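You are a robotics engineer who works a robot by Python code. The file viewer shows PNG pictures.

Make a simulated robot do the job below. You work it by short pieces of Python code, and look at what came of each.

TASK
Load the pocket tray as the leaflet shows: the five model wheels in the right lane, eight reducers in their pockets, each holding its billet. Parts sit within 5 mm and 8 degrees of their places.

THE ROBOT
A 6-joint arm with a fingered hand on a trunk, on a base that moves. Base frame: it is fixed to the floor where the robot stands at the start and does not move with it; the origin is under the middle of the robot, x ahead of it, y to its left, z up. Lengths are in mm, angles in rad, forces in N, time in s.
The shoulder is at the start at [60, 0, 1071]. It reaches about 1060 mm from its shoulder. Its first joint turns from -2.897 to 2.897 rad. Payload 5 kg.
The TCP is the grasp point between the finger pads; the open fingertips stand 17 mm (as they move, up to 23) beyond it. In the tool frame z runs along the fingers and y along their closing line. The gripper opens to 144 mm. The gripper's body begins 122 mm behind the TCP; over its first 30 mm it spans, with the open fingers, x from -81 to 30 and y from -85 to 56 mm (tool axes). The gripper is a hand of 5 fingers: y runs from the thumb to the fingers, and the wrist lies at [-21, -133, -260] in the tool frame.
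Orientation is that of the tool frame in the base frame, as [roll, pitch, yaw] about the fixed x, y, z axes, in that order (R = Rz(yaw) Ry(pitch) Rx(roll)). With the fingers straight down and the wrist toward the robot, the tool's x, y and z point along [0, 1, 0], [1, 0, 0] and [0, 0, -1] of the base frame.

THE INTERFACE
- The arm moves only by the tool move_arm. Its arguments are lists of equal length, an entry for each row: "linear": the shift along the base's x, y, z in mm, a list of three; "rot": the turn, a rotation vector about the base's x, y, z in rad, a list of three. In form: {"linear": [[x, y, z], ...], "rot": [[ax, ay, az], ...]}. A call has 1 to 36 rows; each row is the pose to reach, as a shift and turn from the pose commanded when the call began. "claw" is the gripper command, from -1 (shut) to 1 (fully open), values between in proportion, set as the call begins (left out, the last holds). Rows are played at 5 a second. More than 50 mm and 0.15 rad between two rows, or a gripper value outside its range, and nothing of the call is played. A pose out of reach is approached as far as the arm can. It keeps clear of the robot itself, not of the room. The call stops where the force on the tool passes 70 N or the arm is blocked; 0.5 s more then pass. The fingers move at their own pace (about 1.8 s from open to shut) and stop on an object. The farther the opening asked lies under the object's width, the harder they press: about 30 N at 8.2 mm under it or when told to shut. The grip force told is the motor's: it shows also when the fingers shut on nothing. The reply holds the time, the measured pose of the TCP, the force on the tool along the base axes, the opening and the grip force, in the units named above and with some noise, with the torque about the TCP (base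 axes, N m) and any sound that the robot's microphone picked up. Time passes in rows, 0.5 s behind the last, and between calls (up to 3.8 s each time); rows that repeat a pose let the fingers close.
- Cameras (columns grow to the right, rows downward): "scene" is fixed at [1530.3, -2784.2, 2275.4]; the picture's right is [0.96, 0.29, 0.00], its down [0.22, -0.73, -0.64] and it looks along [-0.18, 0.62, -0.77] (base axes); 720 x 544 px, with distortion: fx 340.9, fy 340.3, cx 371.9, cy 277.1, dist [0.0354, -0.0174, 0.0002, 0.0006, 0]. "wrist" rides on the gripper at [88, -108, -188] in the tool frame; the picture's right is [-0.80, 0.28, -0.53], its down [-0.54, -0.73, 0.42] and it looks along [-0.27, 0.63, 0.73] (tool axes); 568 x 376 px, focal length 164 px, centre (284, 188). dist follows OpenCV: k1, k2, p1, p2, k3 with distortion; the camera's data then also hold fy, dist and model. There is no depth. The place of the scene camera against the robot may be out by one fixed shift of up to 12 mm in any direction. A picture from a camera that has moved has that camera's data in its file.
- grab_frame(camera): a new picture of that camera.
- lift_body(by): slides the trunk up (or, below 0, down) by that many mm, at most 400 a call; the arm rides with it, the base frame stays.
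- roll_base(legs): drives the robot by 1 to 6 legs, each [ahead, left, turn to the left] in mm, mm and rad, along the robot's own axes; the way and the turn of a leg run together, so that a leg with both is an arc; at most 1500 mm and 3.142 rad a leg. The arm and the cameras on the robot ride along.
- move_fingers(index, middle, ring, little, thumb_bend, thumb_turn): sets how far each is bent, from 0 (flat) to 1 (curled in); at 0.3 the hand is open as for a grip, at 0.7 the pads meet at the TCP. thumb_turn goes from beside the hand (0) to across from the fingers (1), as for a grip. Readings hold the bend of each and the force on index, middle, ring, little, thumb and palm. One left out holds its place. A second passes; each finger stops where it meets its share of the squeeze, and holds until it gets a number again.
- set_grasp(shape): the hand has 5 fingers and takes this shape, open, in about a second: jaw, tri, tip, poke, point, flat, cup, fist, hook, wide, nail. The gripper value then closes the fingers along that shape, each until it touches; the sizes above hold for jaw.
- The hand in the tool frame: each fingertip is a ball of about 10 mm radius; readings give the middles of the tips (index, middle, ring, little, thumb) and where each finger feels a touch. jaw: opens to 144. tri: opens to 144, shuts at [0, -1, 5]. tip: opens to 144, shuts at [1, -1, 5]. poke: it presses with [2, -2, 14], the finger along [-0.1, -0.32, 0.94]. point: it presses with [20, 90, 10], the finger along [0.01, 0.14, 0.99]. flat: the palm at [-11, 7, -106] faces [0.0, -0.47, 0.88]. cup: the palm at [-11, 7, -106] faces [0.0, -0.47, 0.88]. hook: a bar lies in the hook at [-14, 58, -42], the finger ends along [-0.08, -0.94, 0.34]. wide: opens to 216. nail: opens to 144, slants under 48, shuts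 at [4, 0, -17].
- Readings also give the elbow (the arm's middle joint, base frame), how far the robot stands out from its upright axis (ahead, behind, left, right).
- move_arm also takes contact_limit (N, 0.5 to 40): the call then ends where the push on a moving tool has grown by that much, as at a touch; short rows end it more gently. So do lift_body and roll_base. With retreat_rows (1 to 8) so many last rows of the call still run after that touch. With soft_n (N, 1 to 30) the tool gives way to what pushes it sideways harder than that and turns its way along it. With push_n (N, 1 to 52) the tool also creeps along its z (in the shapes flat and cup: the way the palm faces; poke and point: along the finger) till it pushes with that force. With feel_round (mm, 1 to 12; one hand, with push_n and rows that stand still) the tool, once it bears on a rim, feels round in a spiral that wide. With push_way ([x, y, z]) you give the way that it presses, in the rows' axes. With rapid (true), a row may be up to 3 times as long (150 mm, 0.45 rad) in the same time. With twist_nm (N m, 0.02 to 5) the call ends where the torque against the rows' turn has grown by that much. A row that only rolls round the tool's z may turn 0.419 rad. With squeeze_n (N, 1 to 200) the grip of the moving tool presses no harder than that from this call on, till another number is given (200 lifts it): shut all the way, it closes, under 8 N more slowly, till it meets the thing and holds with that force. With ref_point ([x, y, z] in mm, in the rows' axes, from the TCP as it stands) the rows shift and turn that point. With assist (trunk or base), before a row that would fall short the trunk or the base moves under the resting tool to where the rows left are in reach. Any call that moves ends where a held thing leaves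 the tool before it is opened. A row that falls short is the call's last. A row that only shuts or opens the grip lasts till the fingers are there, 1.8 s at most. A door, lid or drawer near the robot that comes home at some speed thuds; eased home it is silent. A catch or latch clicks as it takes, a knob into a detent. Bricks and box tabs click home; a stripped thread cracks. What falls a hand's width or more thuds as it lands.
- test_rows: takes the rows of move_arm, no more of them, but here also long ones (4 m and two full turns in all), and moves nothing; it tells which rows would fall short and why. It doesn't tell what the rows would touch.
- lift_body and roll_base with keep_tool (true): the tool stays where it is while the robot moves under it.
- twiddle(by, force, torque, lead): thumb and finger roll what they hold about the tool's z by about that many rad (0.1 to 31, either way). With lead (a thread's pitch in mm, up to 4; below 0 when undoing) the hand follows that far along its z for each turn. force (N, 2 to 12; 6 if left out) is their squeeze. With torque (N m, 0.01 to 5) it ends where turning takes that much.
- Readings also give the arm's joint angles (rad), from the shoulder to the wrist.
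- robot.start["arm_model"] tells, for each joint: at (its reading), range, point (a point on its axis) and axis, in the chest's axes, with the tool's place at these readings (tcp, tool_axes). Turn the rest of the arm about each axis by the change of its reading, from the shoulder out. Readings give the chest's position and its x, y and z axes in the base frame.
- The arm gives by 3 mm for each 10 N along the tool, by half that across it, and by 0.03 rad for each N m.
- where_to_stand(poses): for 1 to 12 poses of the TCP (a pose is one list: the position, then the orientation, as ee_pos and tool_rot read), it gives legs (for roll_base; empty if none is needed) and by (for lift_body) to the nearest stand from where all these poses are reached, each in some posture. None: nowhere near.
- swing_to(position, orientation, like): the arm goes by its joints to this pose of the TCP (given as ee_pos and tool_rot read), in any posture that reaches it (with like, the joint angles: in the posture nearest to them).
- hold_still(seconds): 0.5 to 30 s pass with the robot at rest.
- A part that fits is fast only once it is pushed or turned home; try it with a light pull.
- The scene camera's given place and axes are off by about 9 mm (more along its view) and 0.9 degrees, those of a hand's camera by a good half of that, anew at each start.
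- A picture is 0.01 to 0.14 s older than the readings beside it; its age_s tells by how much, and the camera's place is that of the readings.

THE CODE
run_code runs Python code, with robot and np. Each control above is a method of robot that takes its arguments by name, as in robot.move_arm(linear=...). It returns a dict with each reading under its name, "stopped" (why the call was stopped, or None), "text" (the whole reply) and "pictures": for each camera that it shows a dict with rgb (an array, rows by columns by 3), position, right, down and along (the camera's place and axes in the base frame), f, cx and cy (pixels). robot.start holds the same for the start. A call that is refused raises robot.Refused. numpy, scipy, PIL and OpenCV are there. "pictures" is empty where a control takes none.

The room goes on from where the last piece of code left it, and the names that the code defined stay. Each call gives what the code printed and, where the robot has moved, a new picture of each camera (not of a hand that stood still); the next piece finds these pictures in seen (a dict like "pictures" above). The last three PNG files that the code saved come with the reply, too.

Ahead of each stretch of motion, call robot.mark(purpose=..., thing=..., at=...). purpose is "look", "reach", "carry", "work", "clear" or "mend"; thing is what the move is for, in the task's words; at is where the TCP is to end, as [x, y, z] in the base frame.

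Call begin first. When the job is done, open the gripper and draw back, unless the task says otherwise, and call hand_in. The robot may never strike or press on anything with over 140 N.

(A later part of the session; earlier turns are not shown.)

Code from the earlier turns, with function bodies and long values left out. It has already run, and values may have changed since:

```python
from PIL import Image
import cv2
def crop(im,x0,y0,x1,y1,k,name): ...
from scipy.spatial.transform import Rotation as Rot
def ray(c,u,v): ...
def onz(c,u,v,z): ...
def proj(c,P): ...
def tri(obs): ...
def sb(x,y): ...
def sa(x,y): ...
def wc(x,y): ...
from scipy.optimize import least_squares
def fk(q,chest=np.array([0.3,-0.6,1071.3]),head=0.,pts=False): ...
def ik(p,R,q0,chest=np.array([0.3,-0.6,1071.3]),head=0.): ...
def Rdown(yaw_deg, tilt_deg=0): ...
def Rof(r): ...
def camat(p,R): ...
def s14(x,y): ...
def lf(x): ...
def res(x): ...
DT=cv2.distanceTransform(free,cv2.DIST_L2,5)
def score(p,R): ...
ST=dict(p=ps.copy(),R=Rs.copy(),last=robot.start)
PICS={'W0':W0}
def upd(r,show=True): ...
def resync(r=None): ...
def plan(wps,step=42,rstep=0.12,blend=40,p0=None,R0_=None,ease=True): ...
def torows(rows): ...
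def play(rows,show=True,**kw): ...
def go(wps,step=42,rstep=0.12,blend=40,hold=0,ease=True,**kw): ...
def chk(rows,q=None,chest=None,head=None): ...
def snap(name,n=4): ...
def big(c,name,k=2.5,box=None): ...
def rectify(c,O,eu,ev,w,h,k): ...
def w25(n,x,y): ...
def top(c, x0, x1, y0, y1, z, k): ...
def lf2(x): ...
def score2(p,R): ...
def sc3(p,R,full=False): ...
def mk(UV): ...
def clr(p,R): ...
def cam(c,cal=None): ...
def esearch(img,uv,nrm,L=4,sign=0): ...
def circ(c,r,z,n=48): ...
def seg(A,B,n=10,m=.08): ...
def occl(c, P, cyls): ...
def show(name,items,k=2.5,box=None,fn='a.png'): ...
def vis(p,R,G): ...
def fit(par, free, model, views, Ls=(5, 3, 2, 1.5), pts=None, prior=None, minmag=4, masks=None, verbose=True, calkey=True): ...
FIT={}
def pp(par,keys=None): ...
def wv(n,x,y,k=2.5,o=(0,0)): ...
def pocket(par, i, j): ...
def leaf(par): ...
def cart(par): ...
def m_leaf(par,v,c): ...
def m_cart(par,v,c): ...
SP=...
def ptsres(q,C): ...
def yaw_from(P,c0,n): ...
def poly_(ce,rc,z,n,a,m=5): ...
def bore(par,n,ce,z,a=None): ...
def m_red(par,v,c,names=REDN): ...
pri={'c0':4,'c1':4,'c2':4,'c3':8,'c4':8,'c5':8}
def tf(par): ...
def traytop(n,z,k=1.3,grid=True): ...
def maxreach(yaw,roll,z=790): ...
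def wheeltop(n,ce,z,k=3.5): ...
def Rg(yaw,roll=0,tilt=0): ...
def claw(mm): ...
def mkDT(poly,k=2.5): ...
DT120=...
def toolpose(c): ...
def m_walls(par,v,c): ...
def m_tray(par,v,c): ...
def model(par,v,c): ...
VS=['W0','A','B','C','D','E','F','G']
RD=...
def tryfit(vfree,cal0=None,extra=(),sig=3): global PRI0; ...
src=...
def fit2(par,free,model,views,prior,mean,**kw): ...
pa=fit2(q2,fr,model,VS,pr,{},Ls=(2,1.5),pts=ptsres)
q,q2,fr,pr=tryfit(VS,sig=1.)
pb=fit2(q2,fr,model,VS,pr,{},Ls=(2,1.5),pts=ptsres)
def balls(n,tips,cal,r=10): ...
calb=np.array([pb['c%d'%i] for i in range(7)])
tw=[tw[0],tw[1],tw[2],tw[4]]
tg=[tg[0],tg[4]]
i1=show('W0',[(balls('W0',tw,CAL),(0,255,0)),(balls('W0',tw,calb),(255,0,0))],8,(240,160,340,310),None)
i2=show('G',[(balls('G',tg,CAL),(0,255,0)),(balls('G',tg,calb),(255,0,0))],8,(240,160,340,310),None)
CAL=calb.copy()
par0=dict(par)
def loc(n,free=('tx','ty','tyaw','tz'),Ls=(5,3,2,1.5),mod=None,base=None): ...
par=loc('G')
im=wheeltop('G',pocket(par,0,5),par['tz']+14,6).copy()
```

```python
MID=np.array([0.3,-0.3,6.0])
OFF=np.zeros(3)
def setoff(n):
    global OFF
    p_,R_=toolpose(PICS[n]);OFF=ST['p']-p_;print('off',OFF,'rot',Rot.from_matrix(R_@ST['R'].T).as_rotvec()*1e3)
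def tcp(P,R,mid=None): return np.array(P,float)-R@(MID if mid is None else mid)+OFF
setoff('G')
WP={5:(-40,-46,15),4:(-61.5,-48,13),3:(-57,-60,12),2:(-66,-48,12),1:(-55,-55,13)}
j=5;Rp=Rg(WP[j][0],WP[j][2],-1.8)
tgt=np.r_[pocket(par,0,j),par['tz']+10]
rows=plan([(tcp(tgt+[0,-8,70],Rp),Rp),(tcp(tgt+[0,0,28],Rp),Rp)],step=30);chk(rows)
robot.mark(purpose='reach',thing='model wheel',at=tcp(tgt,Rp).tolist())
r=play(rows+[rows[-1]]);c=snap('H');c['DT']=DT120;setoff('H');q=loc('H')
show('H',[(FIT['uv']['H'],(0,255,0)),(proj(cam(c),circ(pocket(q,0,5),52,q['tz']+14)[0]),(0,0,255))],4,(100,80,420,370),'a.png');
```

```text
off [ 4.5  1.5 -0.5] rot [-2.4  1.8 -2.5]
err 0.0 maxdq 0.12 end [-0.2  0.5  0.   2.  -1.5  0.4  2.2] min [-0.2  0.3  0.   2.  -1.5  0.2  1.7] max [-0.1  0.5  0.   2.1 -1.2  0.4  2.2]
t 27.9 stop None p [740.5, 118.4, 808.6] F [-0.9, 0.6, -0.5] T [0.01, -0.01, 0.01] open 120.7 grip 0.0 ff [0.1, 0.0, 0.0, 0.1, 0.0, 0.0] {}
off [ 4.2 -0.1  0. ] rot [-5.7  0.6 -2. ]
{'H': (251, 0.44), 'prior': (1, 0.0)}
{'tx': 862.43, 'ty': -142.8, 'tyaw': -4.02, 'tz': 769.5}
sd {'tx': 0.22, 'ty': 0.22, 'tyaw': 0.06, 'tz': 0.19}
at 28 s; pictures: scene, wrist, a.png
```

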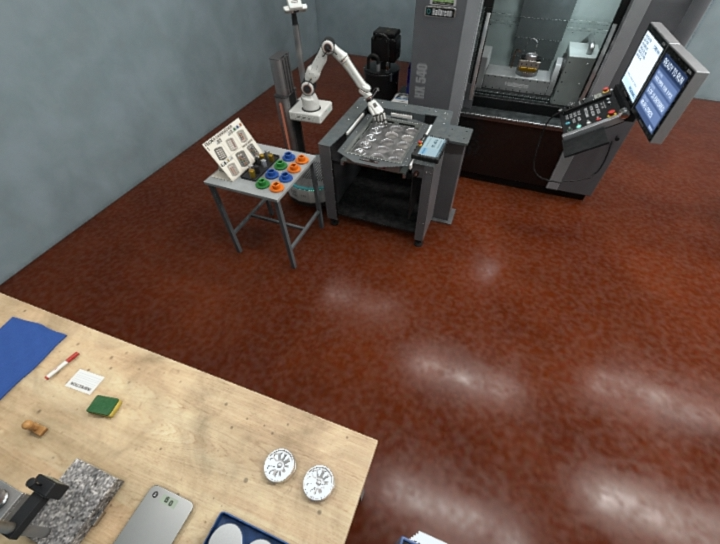

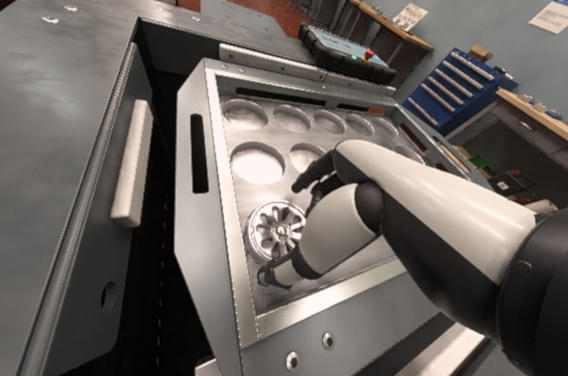

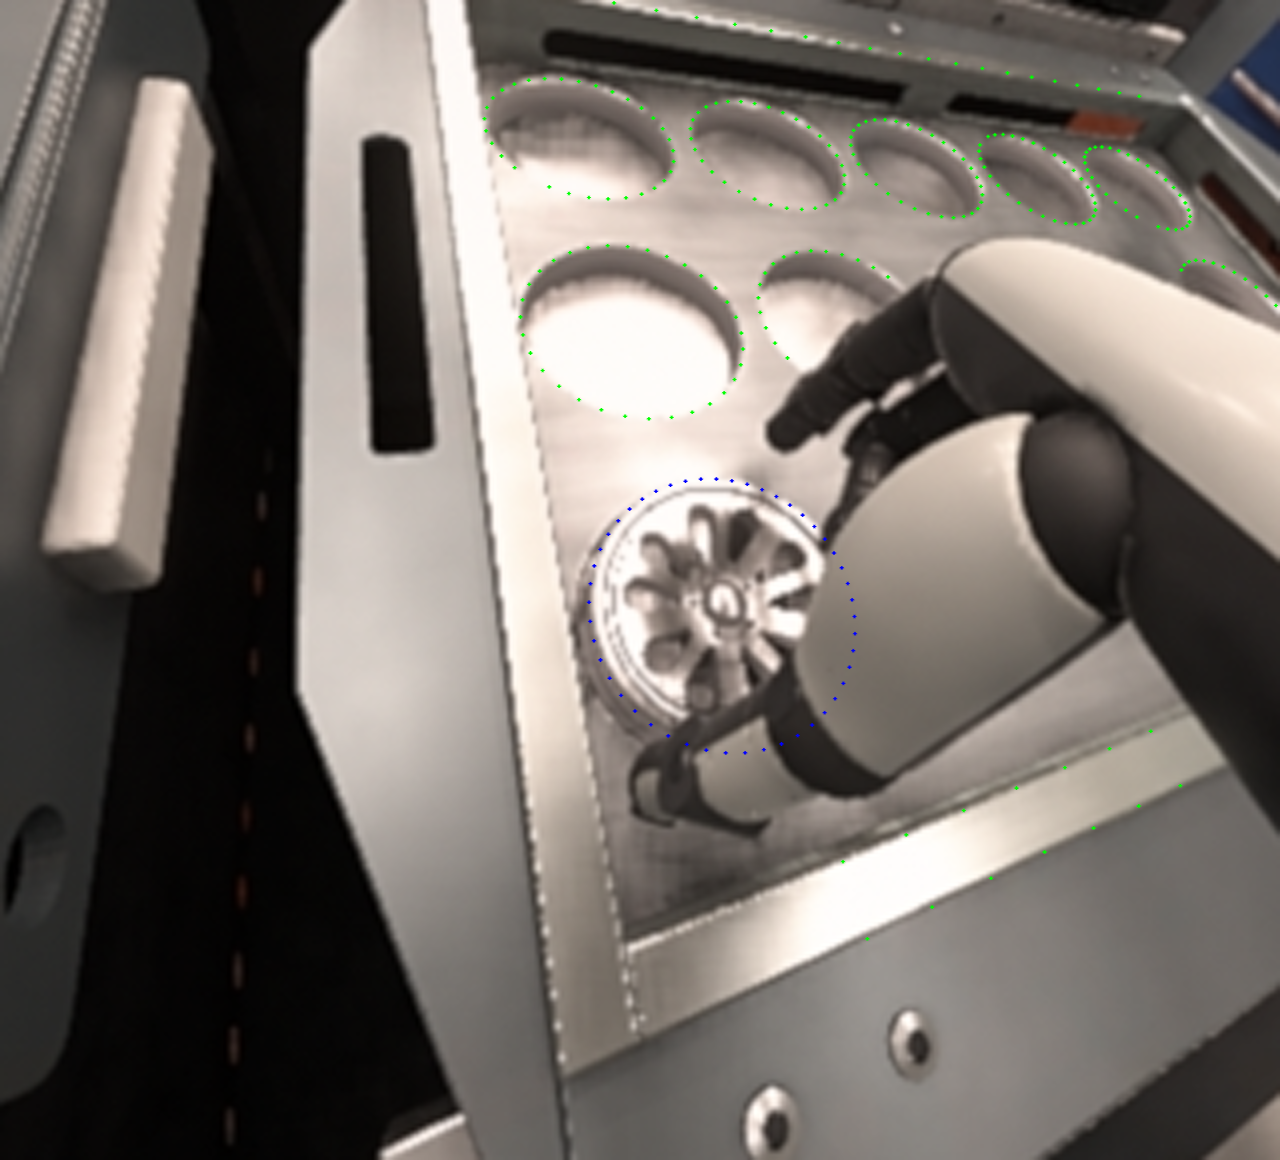

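```python
_cam0=cam
def cam(c,cal=None):
    o=_cam0(c,cal)
    if 'adj' in c:
        a=c['adj'];D=Rot.from_rotvec(np.array(a[3:])*1e-3).as_matrix()
        for k in('right','down','along'): o[k]=D@o[k]
        o['position']=o['position']+a[:3]
    return o
import re
def adjcam(c,q,v):
    if v+'_x' in q: c['position']=c['position']+np.array([q[v+'_x'],q[v+'_y'],q[v+'_z']])
    if v+'_a' in q:
        D=Rot.from_rotvec(np.array([q[v+'_a'],q[v+'_b'],q[v+'_c']])*1e-3).as_matrix()
        for k in('right','down','along'): c[k]=D@c[k]
    return c
def fit(par,free,model,views,Ls=(5,3,2,1.5),pts=None,prior=None,minmag=4,verbose=True):
    par=dict(par);prior=prior or {};x0={k:par[k] for k in free}
    def C(par,v): return adjcam(cam(PICS[v],np.array([par.get('c%d'%i,CAL[i]) for i in range(7)])),par,v)
    def flat(par,v,full=False):
        c=C(par,v);return c,model(par,v,c if full else None)
    for L in Ls:
        D={}
        for v in views:
            c,m=flat(par,v,True)
            if not m: continue
            P=np.vstack([a[0] for a in m]);T=np.vstack([a[1] for a in m]);ok=np.concatenate([np.broadcast_to(a[2],len(a[0])) for a in m]).copy();w=np.concatenate([np.full(len(a[0]),a[3]) for a in m])
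            uv=proj(c,P);t=proj(c,P+T*.5)-uv;t/=np.linalg.norm(t,axis=1,keepdims=True)+1e-9;n=np.c_[-t[:,1],t[:,0]]
            ok&=((P-c['position'])@c['along']>20)&(uv[:,0]>3)&(uv[:,0]<564)&(uv[:,1]>3)&(uv[:,1]<372)
            dt=PICS[v].get('DT',DT)
            ok&=dt[np.clip(uv[:,1],0,375).astype(int),np.clip(uv[:,0],0,567).astype(int)]>2.5
            I=np.where(ok)[0]
            if len(I)==0: continue
            off,mag=esearch(c['rgb'],uv[I],n[I],L)
            k=mag>minmag;I=I[k]
            D[v]=(I,uv[I]+n[I]*off[k,None],n[I],w[I])
        def res(x,sep=False):
            q=dict(par);q.update(zip(free,x));o={}
            for v,(I,e,n,w) in D.items():
                c,m=flat(q,v);P=np.vstack([a[0] for a in m])[I]
                o[v]=((proj(c,P)-e)*n).sum(1)*w
            if pts: o['pts']=pts(q,lambda v:C(q,v))
            o['prior']=np.array([(q[k]-x0[k])/s*.3 for k,s in prior.items() if k in free]+[0])
            return o if sep else np.concatenate(list(o.values()))
        r=least_squares(res,[par[k] for k in free],loss='soft_l1' if L>2 else 'cauchy',f_scale=.4,max_nfev=15,x_scale='jac',diff_step=None)
        par.update(zip(free,r.x))
    o=res(r.x,True)
    if verbose: print({v:(len(a),round(float(np.median(np.abs(a))),2)) for v,a in o.items() if v!='prior'})
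    FIT['D']=D;FIT['C']={v:C(par,v) for v in D};FIT['uv']={v:proj(C(par,v),np.vstack([a[0] for a in flat(par,v)[1]])[D[v][0]]) for v in D}
    FIT['sd']=dict(zip(free,np.sqrt(np.abs(np.diag(np.linalg.pinv(r.jac.T@r.jac))))*.3))
    return par
print(Rot.from_matrix(Rof(ST['last'])@ST['R'].T).as_rotvec()*1e3)
TV=['W0','A','F','G','H']
def m_tr(q,v,c): return m_tray(q,v,c)+[(a[0],a[1],(v in('W0','G','H')) if i==2 else a[2],a[3]) for i,a in enumerate(m_walls(q,v,c))]
q=dict(par0);fr=['px','py','pr','wz','wl','wb','wr','tx','ty','tz','tyaw'];pr={}
for v in TV:
    for a in 'xyzabc': q[v+'_'+a]=0.;fr.append(v+'_'+a);pr[v+'_'+a]=2 if a in'xyz' else 4
q['G_x']=q['H_x']=5.
q=fit(q,fr,m_tr,TV,Ls=(4,2,1.5),prior=pr);pp(q,fr)
show('H',[(FIT['uv']['H'],(0,255,0)),(FIT['D']['H'][1],(255,0,0))],8,(210,90,410,200),'a.png');
```

```text
[-4.7  0.4 -2.4]
{'W0': (76, 0.15), 'A': (326, 0.22), 'F': (338, 0.24), 'G': (226, 0.22), 'H': (268, 0.29)}
{'tx': 865.56, 'ty': -142.93, 'tyaw': -4.23, 'px': 146.8, 'py': 125.34, 'pr': 55.18, 'tz': 760.25, 'wz': 806.28, 'wl': -233.07, 'wb': 314.19, 'wr': 207.76, 'W0_x': -5.82, 'W0_y': 3.64, 'W0_z': 0.46, 'W0_a': 1.33, 'W0_b': 6.1, 'W0_c': 0.5, 'A_x': -0.38, 'A_y': 1.3, 'A_z': 0.39, 'A_a': -3.99, 'A_b': 11.59, 'A_c': -0.45, 'F_x': -0.05, 'F_y': -1.16, 'F_z': -0.15, 'F_a': -1.88, 'F_b': 14.71, 'F_c': -1.39, 'G_x': 5.75, 'G_y': -1.56, 'G_z': 0.54, 'G_a': 1.05, 'G_b': 19.86, 'G_c': 2.86, 'H_x': 5.8, 'H_y': -0.19, 'H_z': -4.28, 'H_a': 3.79, 'H_b': 11.89, 'H_c': 1.07}
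at 28 s; pictures: a.png
```

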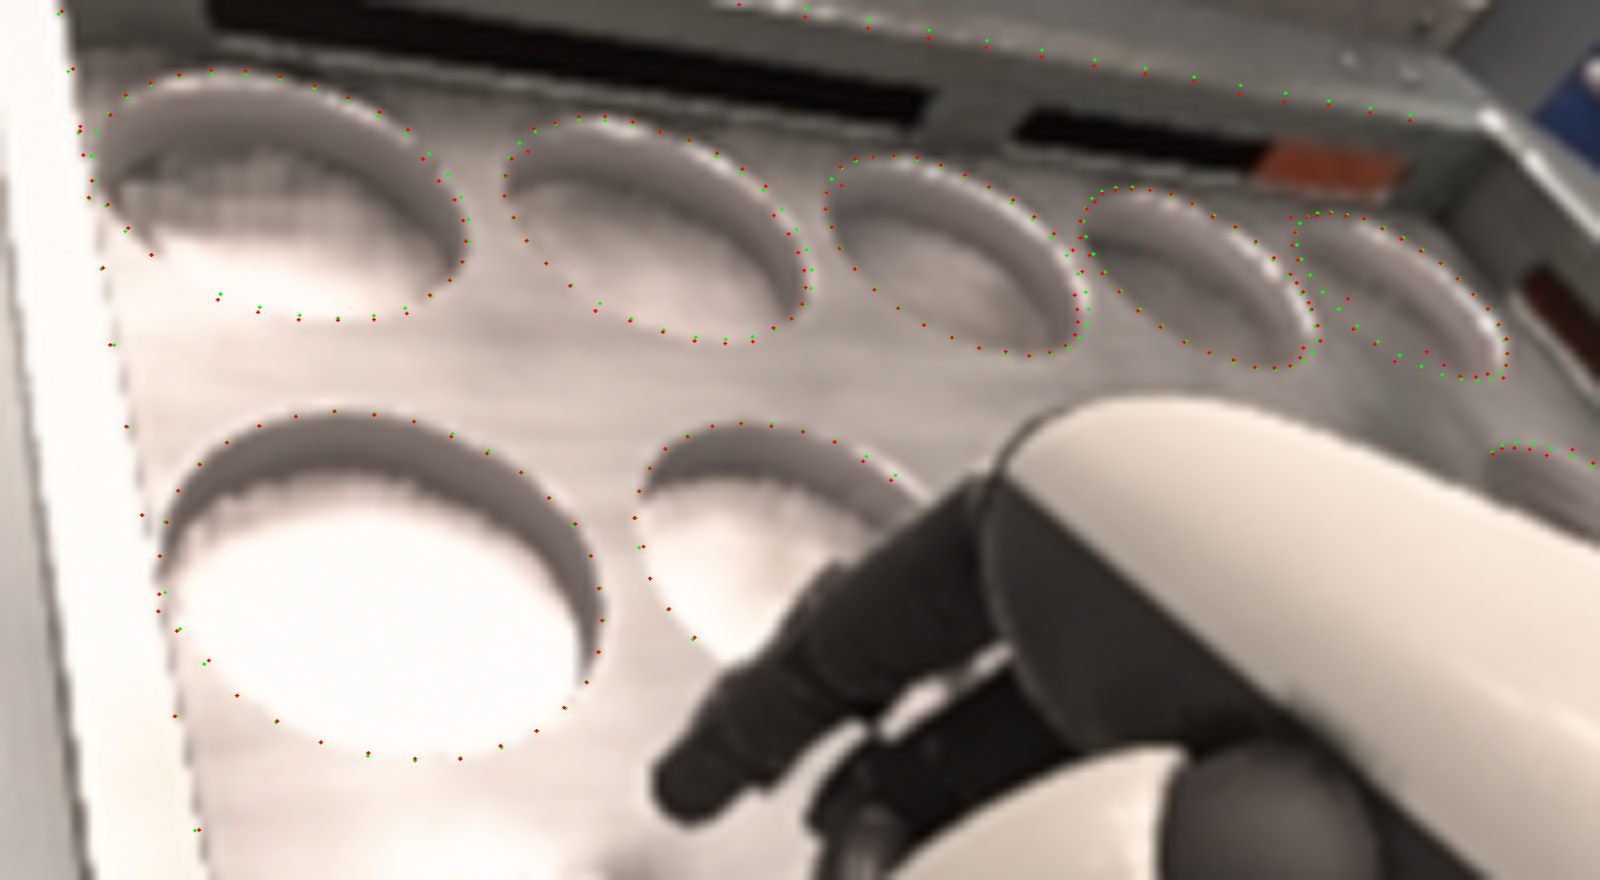

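```python
print(tri([wv('H',724,603,4,(100,80)),wv('G',380,794,5,(150,100))]),pocket(par,0,5))
for z in(772,776,780): print(z,onz(*wv('H',724,603,4,(100,80)),z),onz(*wv('G',380,794,5,(150,100)),z))
Image.fromarray(np.hstack([wheeltop('H',pocket(par,0,5),z,5) for z in(776,780)])).save('a.png')
tgt=np.r_[pocket(par,0,5)+[-.7,-.3],par['tz']+10-6]
rows=plan([(tcp(tgt,Rp),Rp)],step=5,ease=False)
r=play(rows,contact_limit=4);print(r['text'])
c=snap('I');c['DT']=DT120;print(toolpose(c)[0]);big(c,'b.png',5,(200,140,380,320))
tips=np.array(r['fingertips'])[[0,4]];print('balls',np.array(r['ee_pos'])+tips@Rof(r).T, toolpose(c)[0]+tips@toolpose(c)[1].T)
```

```text
(array([734. , 119.1, 784.1]), [0.8, 0.8]) [737.8 118.5]
772 [735.9 114.2 772. ] [737.5 118.9 772. ]
776 [735.1 115.8 776. ] [736.6 119.  776. ]
780 [734.2 117.5 780. ] [735.7 119.  780. ]
t 29.4 stop stopped in row 5: the force on the tool changed by as much as was asked; the commanded pose now lies on the row's line, as far along as the tool got p [739.6, 117.3, 791.8] F [-0.5, -0.1, -0.5] T [0.03, -0.02, 0.02] open 120.8 grip 0.1 ff [0.0, 0.0, 0.0, 0.0, 0.0, 0.0] {}
clock: 29.4
ee_pos: [739.6, 117.3, 791.8]
tool_rot: [-3.116, -0.259, 0.871]
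wrist_force: [-0.5, -0.1, -0.5]
ft_torque: [0.03, -0.02, 0.02]
opening: 120.8
grip_force: 0.1
shape: tip
bend: [0.36, 0.93, 0.95, 0.96, 0.37, 0.98]
finger forces: [0.0, 0.0, 0.0, 0.0, 0.0, 0.0]
fingertips: [[0.7, 69.8, 6.7], [-13.6, -4.3, -66.9], [-36.2, -10.0, -79.1], [-51.4, -11.3, -88.5], [-0.1, -71.0, 3.2]]
joint angles: [-0.234, 0.52, 0.0, 2.019, -1.607, 0.405, 2.309]
elbow: [327.6, 66.7, 1356.1]
joints allow a turn about the tool's z of: [3.142, 0.0]
trunk travel left (down, up): [-480.0, 110.0]
robot x, y, heading: [65.1, 15.3, -0.001]
stands out: [748.0, 319.0, 319.0, 319.0]
chest position: [65.8, 20.5, 1070.6]
chest axes: [[1.0, 0.0, -0.0012], [0.0, 1.0, -0.0007], [0.0012, 0.0007, 1.0]]
stopped in row 5: the force on the tool changed by as much as was asked; the commanded pose now lies on the row's line, as far along as the tool got
clock: 29.4
ee_pos: [739.6, 117.3, 791.8]
tool_rot: [-3.116, -0.259, 0.871]
wrist_force: [-0.5, -0.1, -0.5]
ft_torque: [0.03, -0.02, 0.02]
opening: 120.8
grip_force: 0.1
shape: tip
bend: [0.36, 0.93, 0.95, 0.96, 0.37, 0.98]
finger forces: [0.0, 0.0, 0.0, 0.0, 0.0, 0.0]
fingertips: [[0.7, 69.8, 6.7], [-13.6, -4.3, -66.9], [-36.2, -10.0, -79.1], [-51.4, -11.3, -88.5], [-0.1, -71.0, 3.2]]
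joint angles: [-0.234, 0.52, 0.0, 2.019, -1.607, 0.405, 2.309]
elbow: [327.6, 66.7, 1356.1]
joints allow a turn about the tool's z of: [3.142, 0.0]
trunk travel left (down, up): [-480.0, 110.0]
robot x, y, heading: [65.1, 15.3, -0.001]
stands out: [748.0, 319.0, 319.0, 319.0]
chest position: [65.8, 20.5, 1070.6]
chest axes: [[1.0, 0.0, -0.0012], [0.0, 1.0, -0.0007], [0.0012, 0.0007, 1.0]]
stopped in row 5: the force on the tool changed by as much as was asked; the commanded pose now lies on the row's line, as far along as the tool got
[740.8 116.5 791.6]
balls [[794.7  74.6 783.8]
 [685.4 163.3 790.4]] [[795.9  73.9 783.5]
 [686.5 162.4 790.3]]
at 29 s; pictures: scene, wrist, a.png, b.png
```

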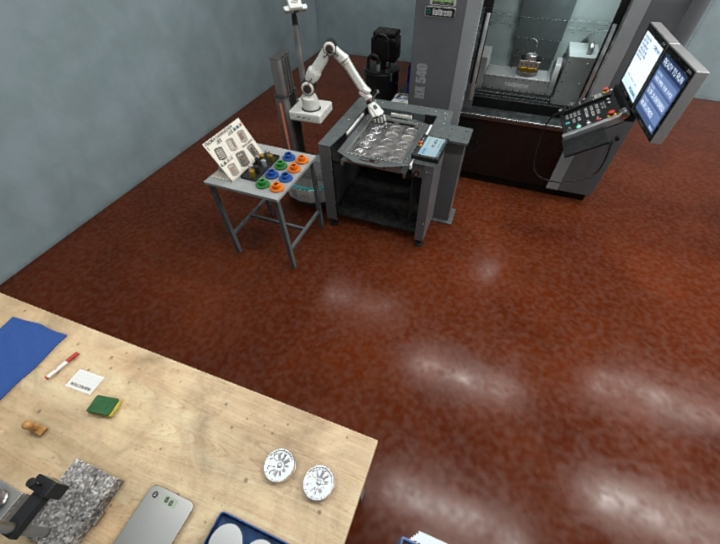

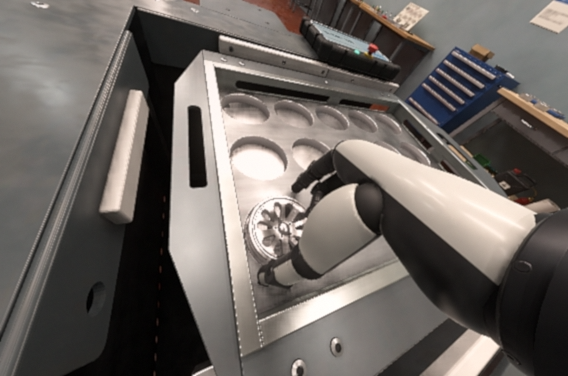

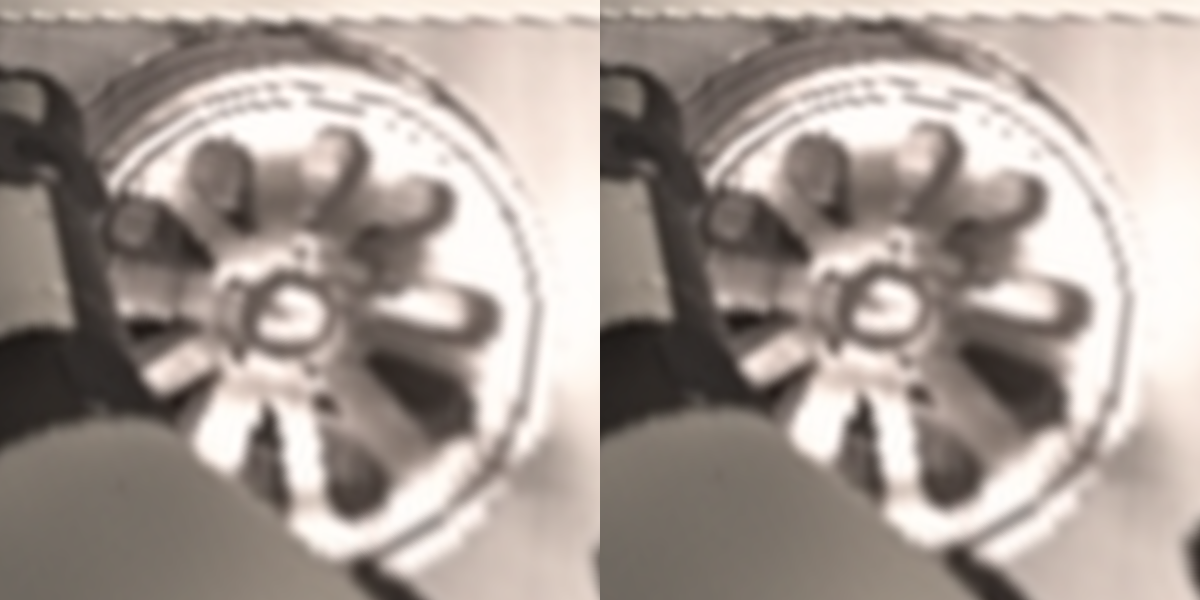

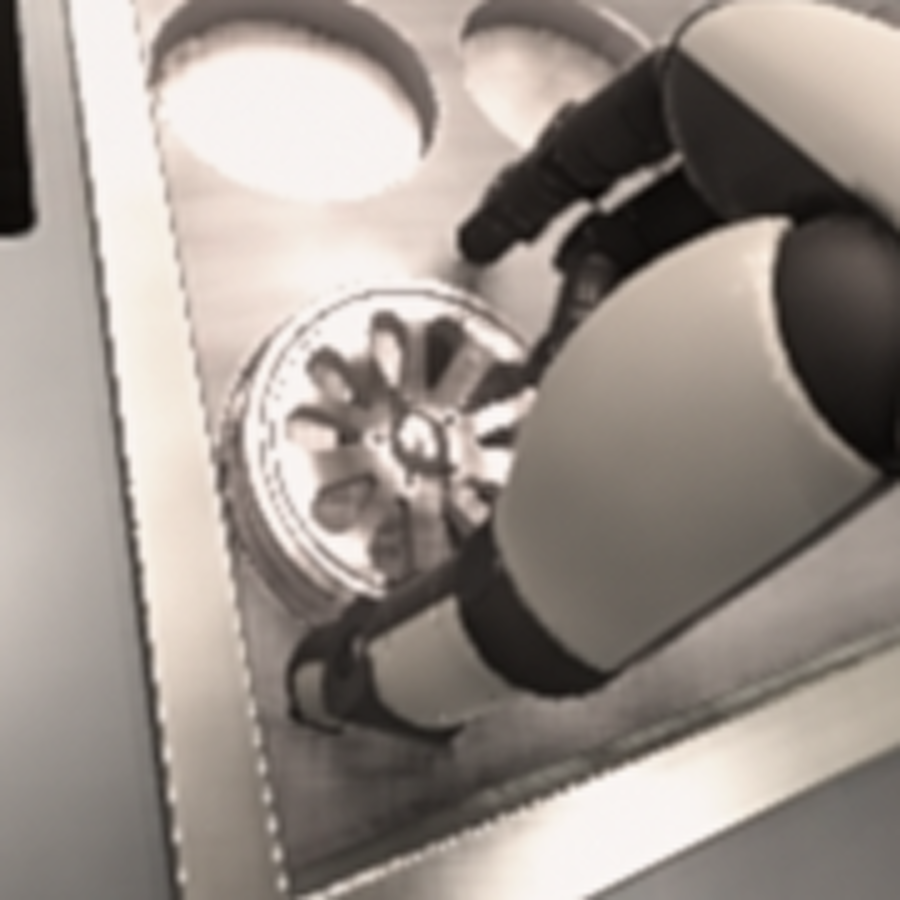

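```python
def ballsnow(r=None):
    r=r or ST['last'];return np.array(r['ee_pos'])+np.array(r['fingertips'])[[0,4]]@Rof(r).T
OFF=np.zeros(3)
Rp=Rg(-40,15,1.8)
rows=plan([(tcp([736.5,118.5,786.5],Rp),Rp),(tcp([736,118.5,777],Rp),Rp)],step=2.5,rstep=.025,ease=False,blend=0)
r=play(rows,contact_limit=4,show=False);print(len(rows),r['stopped'],r['wrist_force'],r['finger forces'],r['ft_torque']);print(ballsnow())
c=snap('J');c['DT']=DT120;print(toolpose(c)[0],r['ee_pos']);big(c,'b.png',5,(200,140,380,320))
```

```text
clock: 30.8
ee_pos: [737.6, 116.6, 793.0]
tool_rot: [3.126, -0.264, 0.875]
wrist_force: [-0.1, -0.2, 0.1]
ft_torque: [0.03, 0.07, 0.02]
opening: 120.9
grip_force: 0.0
shape: tip
bend: [0.36, 0.93, 0.95, 0.96, 0.37, 0.98]
finger forces: [0.1, 0.1, 0.0, 0.0, 0.3, 0.0]
fingertips: [[0.7, 69.8, 6.7], [-13.6, -4.3, -66.9], [-36.2, -10.0, -79.1], [-51.4, -11.3, -88.5], [-0.1, -71.0, 3.2]]
joint angles: [-0.253, 0.513, 0.0, 2.054, -1.765, 0.454, 2.457]
elbow: [325.9, 73.2, 1359.0]
joints allow a turn about the tool's z of: [3.142, -0.175]
trunk travel left (down, up): [-480.0, 110.0]
robot x, y, heading: [65.1, 15.3, -0.001]
stands out: [743.0, 319.0, 319.0, 319.0]
chest position: [65.8, 20.5, 1070.6]
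chest axes: [[1.0, 0.0001, -0.0011], [-0.0001, 1.0, -0.0007], [0.0011, 0.0007, 1.0]]
stopped in row 4: the force on the tool changed by as much as was asked; the commanded pose now lies on the row's line, as far along as the tool got
7 stopped in row 4: the force on the tool changed by as much as was asked; the commanded pose now lies on the row's line, as far along as the tool got [-0.1, -0.2, 0.1] [0.1, 0.1, 0.0, 0.0, 0.3, 0.0] [0.03, 0.07, 0.02]
[[792.6  73.4 787.8]
 [683.8 162.9 788.8]]
[735.5 115.8 793.4] [737.6, 116.6, 793.0]
at 31 s; pictures: scene, wrist, b.png
```

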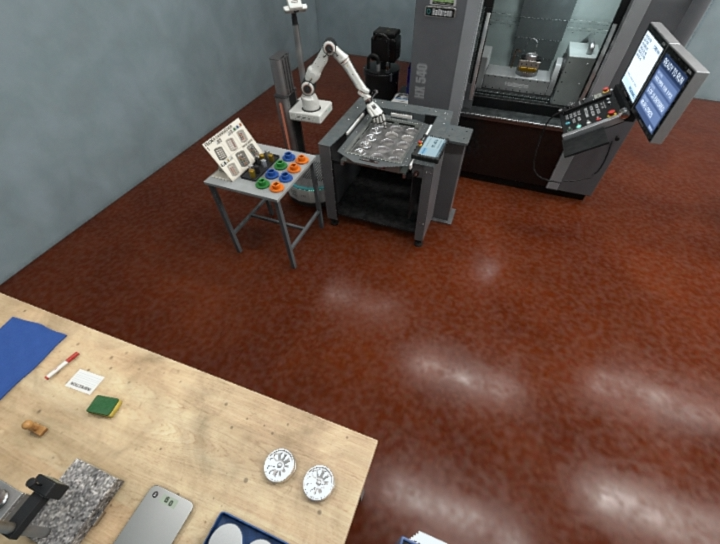

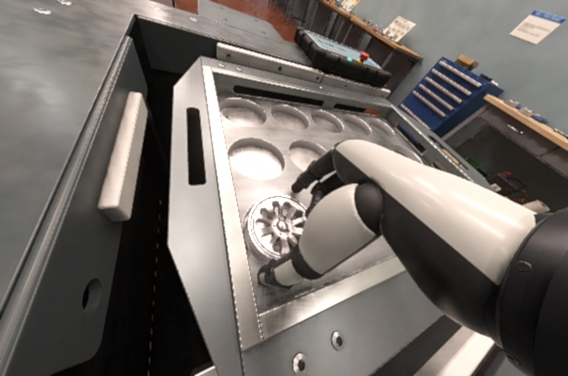

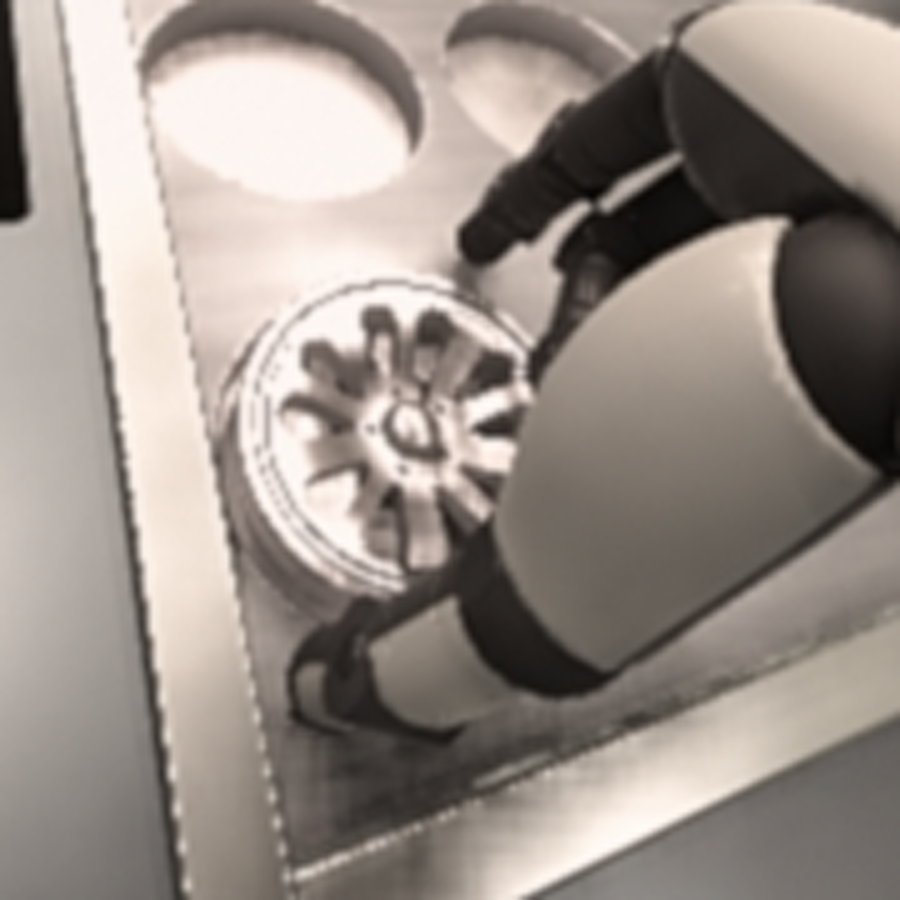

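```python
for n,(x,y) in(('I',(418,443)),('J',(412,430))):
    P=onz(*wv(n,x,y,5,(200,140)),785);p_,R_=toolpose(PICS[n]);print(n,P,P-(p_+R_@MID))
Pw=onz(*wv('J',412,430,5,(200,140)),785);p_,R_=toolpose(PICS['J']);d=Pw-(p_+R_@MID)
Rp=Rg(-40,15,0);TH=np.array([-0.1,-71,3.2])
mid=ST['p']+ST['R']@MID+d;pg=mid-Rp@MID;pg[2]=(ST['p']+ST['R']@TH)[2]+0.8-(Rp@TH)[2];print(pg,ST['p'])
r=play([(pg,Rp)])
r=play([(pg,Rp)],claw=-1,squeeze_n=20);print(r['fingertips'],ballsnow())
c=snap('K');c['DT']=DT120;big(c,'a.png',5,(200,140,380,320))
```

```text
I [734.5 120.1 785. ] [-7.1  1.9 -0.9]
J [733.9 118.9 785. ] [-2.6  1.5 -2.7]
[735.1 118.1 792.7] [737.6 116.6 793. ]
t 31.5 stop None p [734.4, 118.8, 792.0] F [0.2, 0.5, -0.8] T [-0.03, 0.01, -0.01] open 120.9 grip 0.2 ff [0.0, 0.0, 0.0, 0.1, 0.1, 0.0] {}
t 33.4 stop None p [733.4, 118.0, 792.4] F [0.4, 0.2, 1.1] T [0.03, 0.04, 0.01] open 93.8 grip 20.5 ff [19.9, 0.0, 0.0, 0.0, 21.2, 0.0] {}
[[0.2, 56.4, 5.7], [-12.5, -5.7, -75.7], [-34.9, -10.0, -85.8], [-51.3, -9.6, -94.8], [-0.2, -59.4, 4.1]] [[777.6  82.8 787.3]
 [688.6 157.  788. ]]
at 33 s; pictures: scene, wrist, a.png
```

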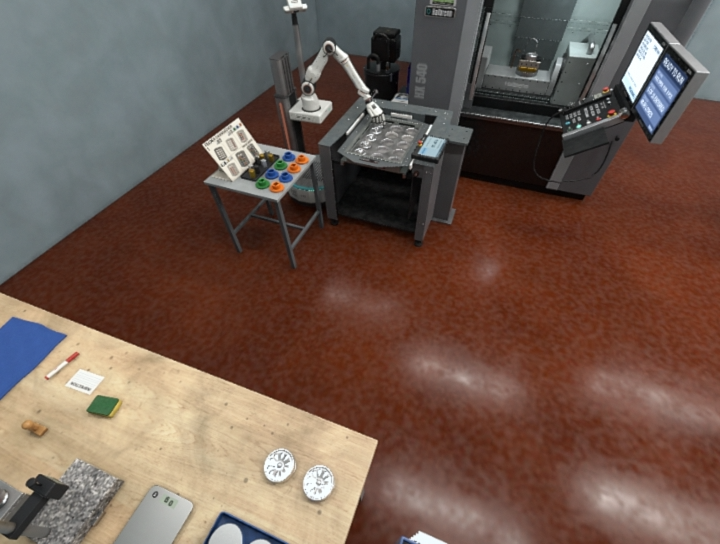

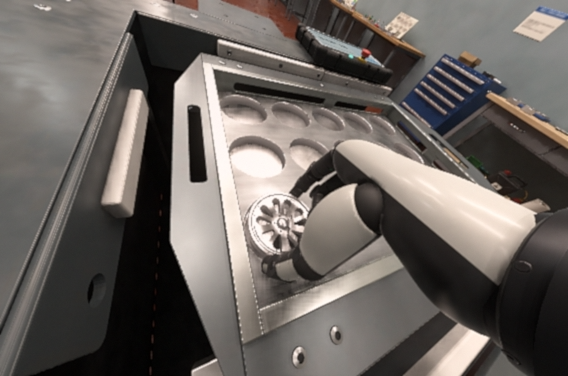

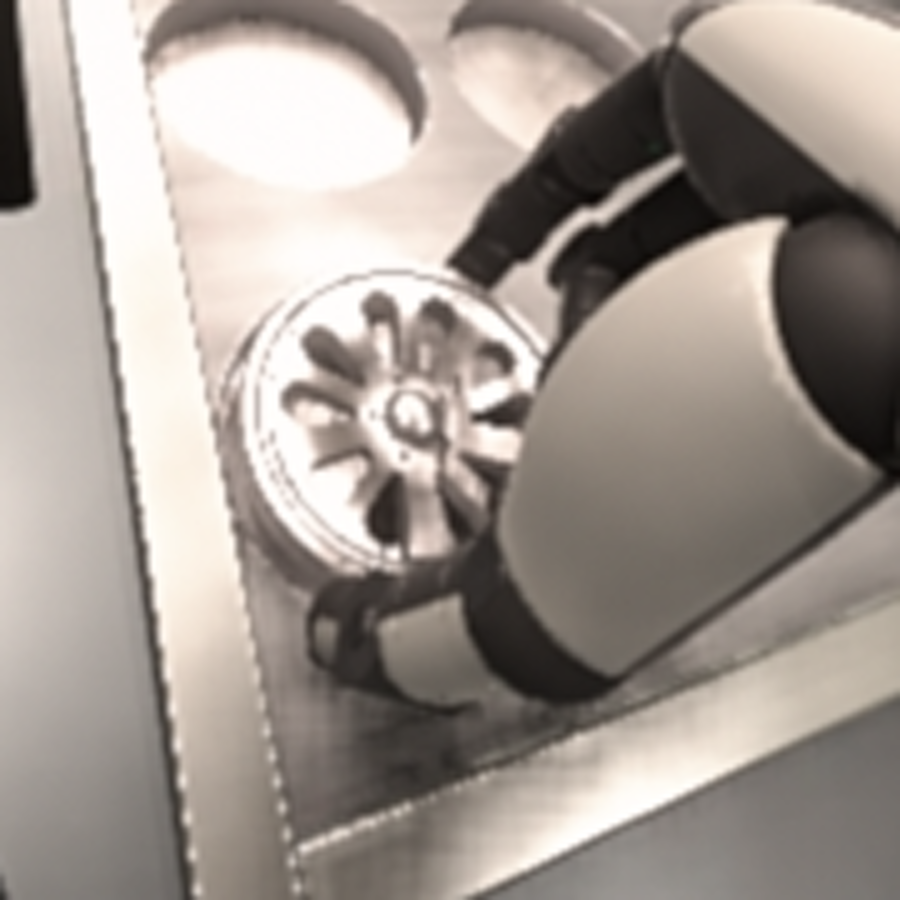

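```python
O_,ex,ey=tf(par);pick=ST['p'].copy();Rq=Rg(-46,15,0)
wc_=pick+Rp@MID
hov=wc_+ex*286+[0,0,29]-Rq@MID
rows=plan([(pick+[0,0,24],Rp)],step=9,ease=False)
rows+=plan([(pick+[0,0,42]+ex*25,Rp),(hov+[0,0,13]-ex*25,Rq),(hov,Rq)],step=32,blend=20,p0=rows[-1][0],R0_=Rp);chk(rows)
robot.mark(purpose='carry',thing='model wheel',at=(hov-[0,0,29]).tolist())
r=play(rows+[rows[-1]]*2);print(r['fingertips'],hov)
c=snap('L');c['DT']=DT120;print(toolpose(c)[0]);big(c,'a.png',5,(160,110,420,330))
```

```text
err 0.0 maxdq 0.21 end [-0.1  1.2  0.   0.7 -0.8  0.9  1.1] min [-0.2  0.5  0.   0.7 -1.7  0.4  1.1] max [-0.1  1.2  0.   2.  -0.8  0.9  2.4]
t 37.5 stop None p [1023.2, 96.5, 823.7] F [-0.3, -0.3, -7.3] T [-0.06, 0.04, -0.03] open 94.1 grip 20.3 ff [19.0, 0.1, 0.0, 0.0, 19.1, 0.1] {}
[[0.2, 56.4, 5.7], [-11.5, -3.5, -84.0], [-36.5, -6.4, -91.6], [-53.0, -8.3, -100.1], [-0.2, -59.4, 4.1]] [1020.1   96.5  821.7]
[1021.3   95.1  823.7]
at 37 s; pictures: scene, wrist, a.png
```

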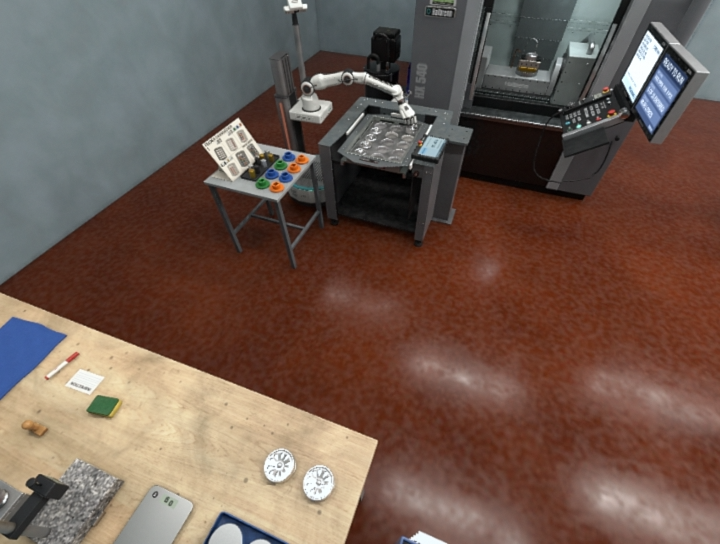

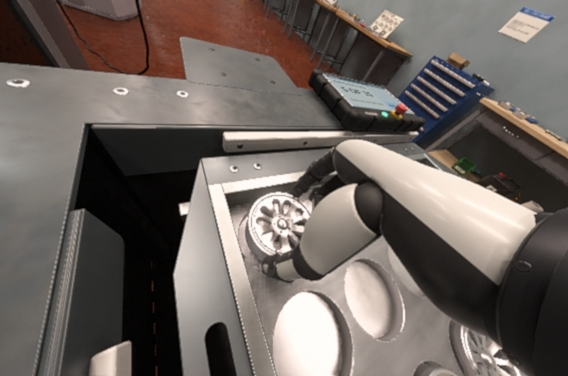

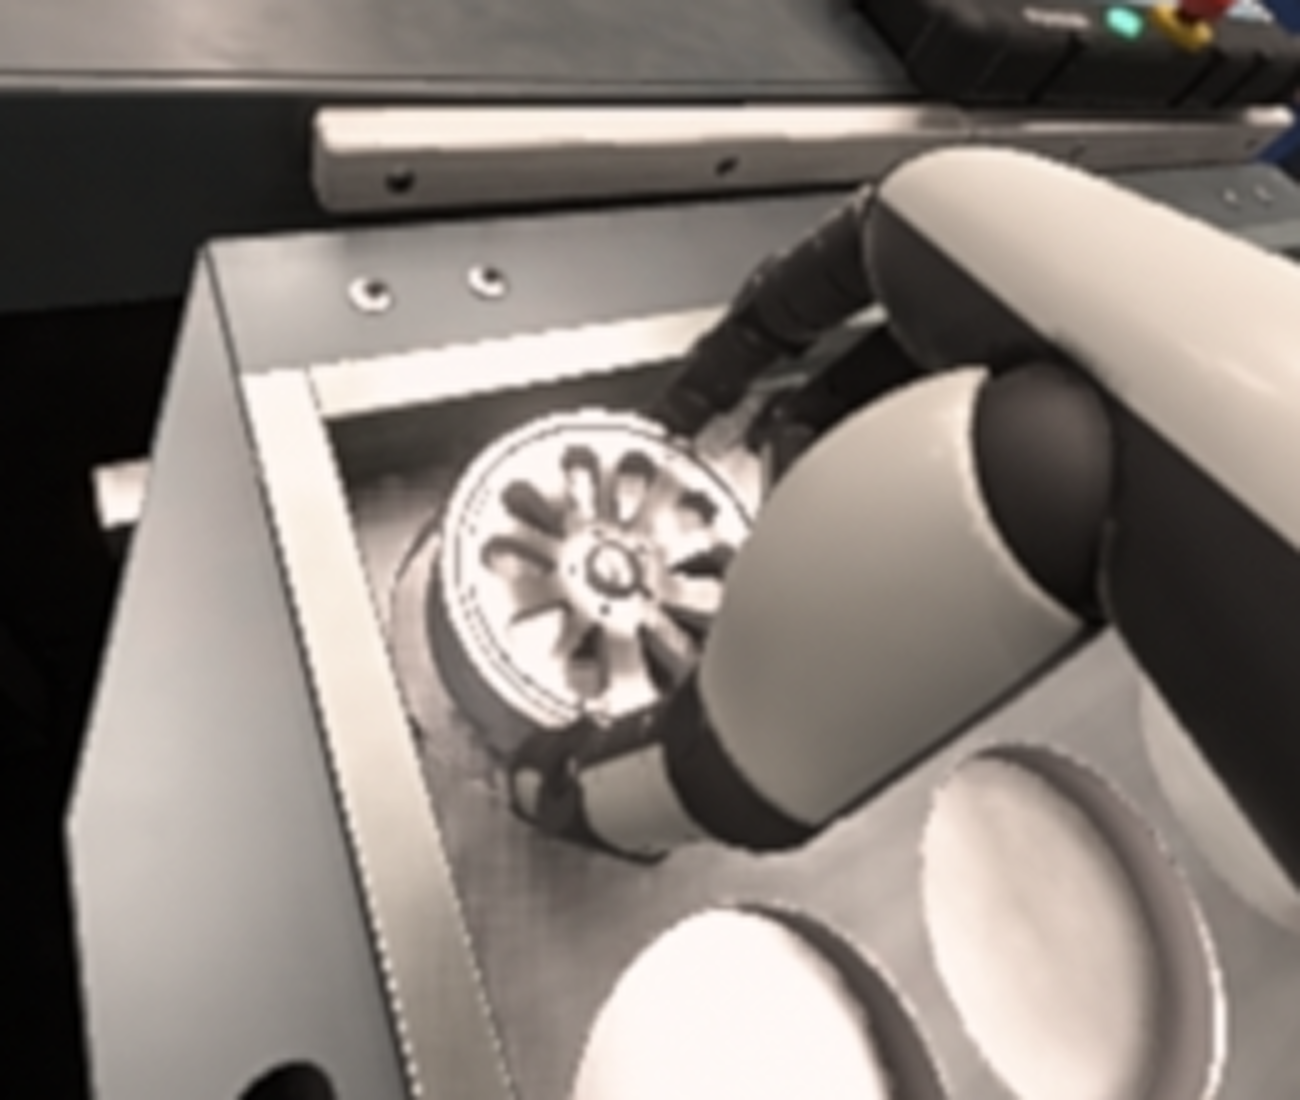

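```python
DT94=mkDT([(650,672),(652,650),(612,590),(620,510),(680,470),(725,475),(745,440),(830,368),(860,345),(920,345),(1340,530),(1420,515),(1420,940),(1230,900),(1050,735),(940,600),(800,708),(720,712)])
PICS['L']['DT']=mkDT([(650,672),(608,590),(620,510),(680,470),(725,475),(745,440),(830,368),(860,345),(920,345),(1340,530),(1420,515),(1420,940),(1230,900),(1050,735),(940,600),(800,708),(720,712)])
SP['s7']+=[('H',100+771/4,80+1124/4)];SP['s8']+=[('H',100+911/4,80+1043/4)]
SP['s9']=[('G',150+281/5,100+47/5),('L',160+370/5,110+293/5)];SP['s10']=[('G',150+357/5,100+56/5),('L',160+487/5,110+280/5)]
SP['s5'].append(('L',160+1232/5,110+198/5));SP['s6'].append(('L',160+1263/5,110+192/5))
for k in('s7','s8','s9','s10','s4','s5'): print(k,tri([(cam(PICS[n]),x-.4,y-.4) for n,x,y in SP[k] if n in'GHL']))
def m_tray(par,v,c):
    o=[]
    for i in (1,2):
        for j in range(1,6):
            P,T=circ(pocket(par,i,j),par['pr'],par['tz'],32);ok=True;w=1.
            if c is not None:
                d=np.linalg.norm(np.r_[pocket(par,i,j),par['tz']]-c['position']);el=(c['position'][2]-par['tz'])/d
                if el<.42: ok=False
                if v=='W0': ok=(((P[:,:2]-pocket(par,i,j))@np.array([.6,-.8]))>0)&(j==5)
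                if v=='L' and i==2 and j==5: ok=(proj(c,P)[:,0]<244)&(P[:,0]>pocket(par,i,j)[0]-15)
            o.append((P,T,ok,1. if i==1 else .6))
    return o
def m_tr(q,v,c): return m_tray(q,v,c)+[(a[0],a[1],(v in('W0','G','H','J','L')) if i==2 else a[2],a[3]) for i,a in enumerate(m_walls(q,v,c))]
def model(par,v,c):
    o=[]
    if v in('W0','A','F','G','H','J','L'): o+=m_tr(par,v,c)
    if v in('A','B','E'): o+=m_red(par,v,c)
    if v in('B','C','D','E'): o+=m_leaf(par,v,c)+m_cart(par,v,c)
    return o
VS=['W0','A','B','C','E','F','G','H','J','L']
q=dict(par0);q.update({k:pa[k] for k in('tx','ty','tz','px','py','pr','wl','wb','wr','wz','tyaw')})
for v in VS:
    for a in 'xyzabc': q[v+'_'+a]=0.
    if v in 'GHJL': q[v+'_x']=2.;q[v+'_y']=-2.
q.update(S1x=2.,S1y=-2.,S1h=0.)
def priors(q,C):
    o=[q['c%d'%i]/(4 if i<3 else 8) for i in range(6)]
    for v in VS:
        m=np.zeros(6)
        if v in 'GHJL':
            d=PICS[v]['position'][:2]-[65,20];m[:2]=np.array([q['S1x'],q['S1y']])+q['S1h']*1e-3*np.array([-d[1],d[0]]);m[5]=q['S1h']
        o+=list((np.array([q[v+'_'+a] for a in 'xyzabc'])-m)/np.array([1,1,.7,1.5,1.5,1.5]))
    o.append(q['S1h']/5)
    return np.r_[ptsres(q,C),np.array(o)*.8]
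for n in 'GHJL': PICS[n].setdefault('DT',DT120)
fr=[k for k in q if k not in('pd','c6','lh')]
import time;t=time.time()
q=fit(q,[k for k in fr if k.startswith(('L_','H_','J_','G_'))and k[-1] in'xyz'],model,['G','H','J','L'],Ls=(6,4))
q=fit(q,fr,model,VS,Ls=(2.5,1.5),pts=priors);pp(q,[k for k in q if k[0] in'ctpwS' or '_' in k]);print(time.time()-t)
show('L',[(FIT['uv']['L'],(0,255,0)),(FIT['D']['L'][1],(255,0,0)),(proj(FIT['C']['L'],circ(pocket(q,2,5),q['pr'],q['tz'])[0]),(0,0,255))],5,(190,150,470,376),'a.png');qa=dict(q)
```

```text
s7 (array([612.2, 164.7, 818.2]), [1.2, 1.2])
s8 (array([608.7, 125.5, 817.4]), [0.9, 0.9])
s9 (array([1137.9,  126.5,  812.1]), [0.9, 0.9])
s10 (array([1134.8,   86.3,  811.9]), [0.7, 0.7])
s4 (array([ 712.1,  288.9, 1299.3]), [0.0])
s5 (array([1092.8, -405.2,  816.5]), [0.0, 0.0])
{'G': (227, 0.19), 'H': (195, 0.34), 'J': (163, 0.34), 'L': (74, 0.38)}
{'W0': (77, 0.15), 'A': (444, 0.15), 'B': (582, 0.15), 'C': (90, 0.11), 'E': (606, 0.16), 'F': (338, 0.24), 'G': (227, 0.24), 'H': (193, 0.23), 'J': (162, 0.27), 'L': (75, 0.2), 'pts': (137, 0.18)}
{'c0': -0.85, 'c1': 1.47, 'c2': -0.69, 'c3': -0.61, 'c4': -3.29, 'c5': -1.54, 'c6': 0.0, 'tx': 865.1, 'ty': -142.51, 'tyaw': -4.27, 'px': 145.15, 'py': 123.18, 'pr': 54.14, 'tz': 771.34, 'pd': 18.0, 'cz': 758.04, 'wz': 815.18, 'wl': -228.87, 'wb': 308.75, 'wr': 208.8, 'W0_x': 0.19, 'W0_y': -0.82, 'W0_z': -0.14, 'W0_a': -0.04, 'W0_b': -0.2, 'W0_c': 0.27, 'A_x': 0.01, 'A_y': 0.19, 'A_z': -0.08, 'A_a': -0.2, 'A_b': 0.07, 'A_c': 0.11, 'B_x': -0.11, 'B_y': 0.36, 'B_z': 0.39, 'B_a': -0.09, 'B_b': -0.92, 'B_c': -0.49, 'C_x': 0.05, 'C_y': -0.38, 'C_z': -0.29, 'C_a': 0.11, 'C_b': -0.13, 'C_c': 0.84, 'E_x': -0.16, 'E_y': -0.08, 'E_z': 0.05, 'E_a': -1.43, 'E_b': 0.12, 'E_c': -0.29, 'F_x': -0.61, 'F_y': -0.43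, 'F_z': 0.22, 'F_a': -0.8, 'F_b': 0.16, 'F_c': -0.28, 'G_x': 3.61, 'G_y': -4.53, 'G_z': 0.04, 'G_a': -0.09, 'G_b': 0.09, 'G_c': 0.09, 'H_x': 6.59, 'H_y': -4.3, 'H_z': -0.34, 'H_a': 0.08, 'H_b': 0.36, 'H_c': -0.69, 'J_x': 5.28, 'J_y': -3.93, 'J_z': -0.34, 'J_a': -0.31, 'J_b': 0.22, 'J_c': 0.27, 'L_x': 3.86, 'L_y': -7.05, 'L_z': -0.54, 'L_a': 0.42, 'L_b': -0.23, 'L_c': -0.06, 'S1x': 4.54, 'S1y': -4.37, 'S1h': -0.19}
90.23295283317566
at 37 s; pictures: a.png
```

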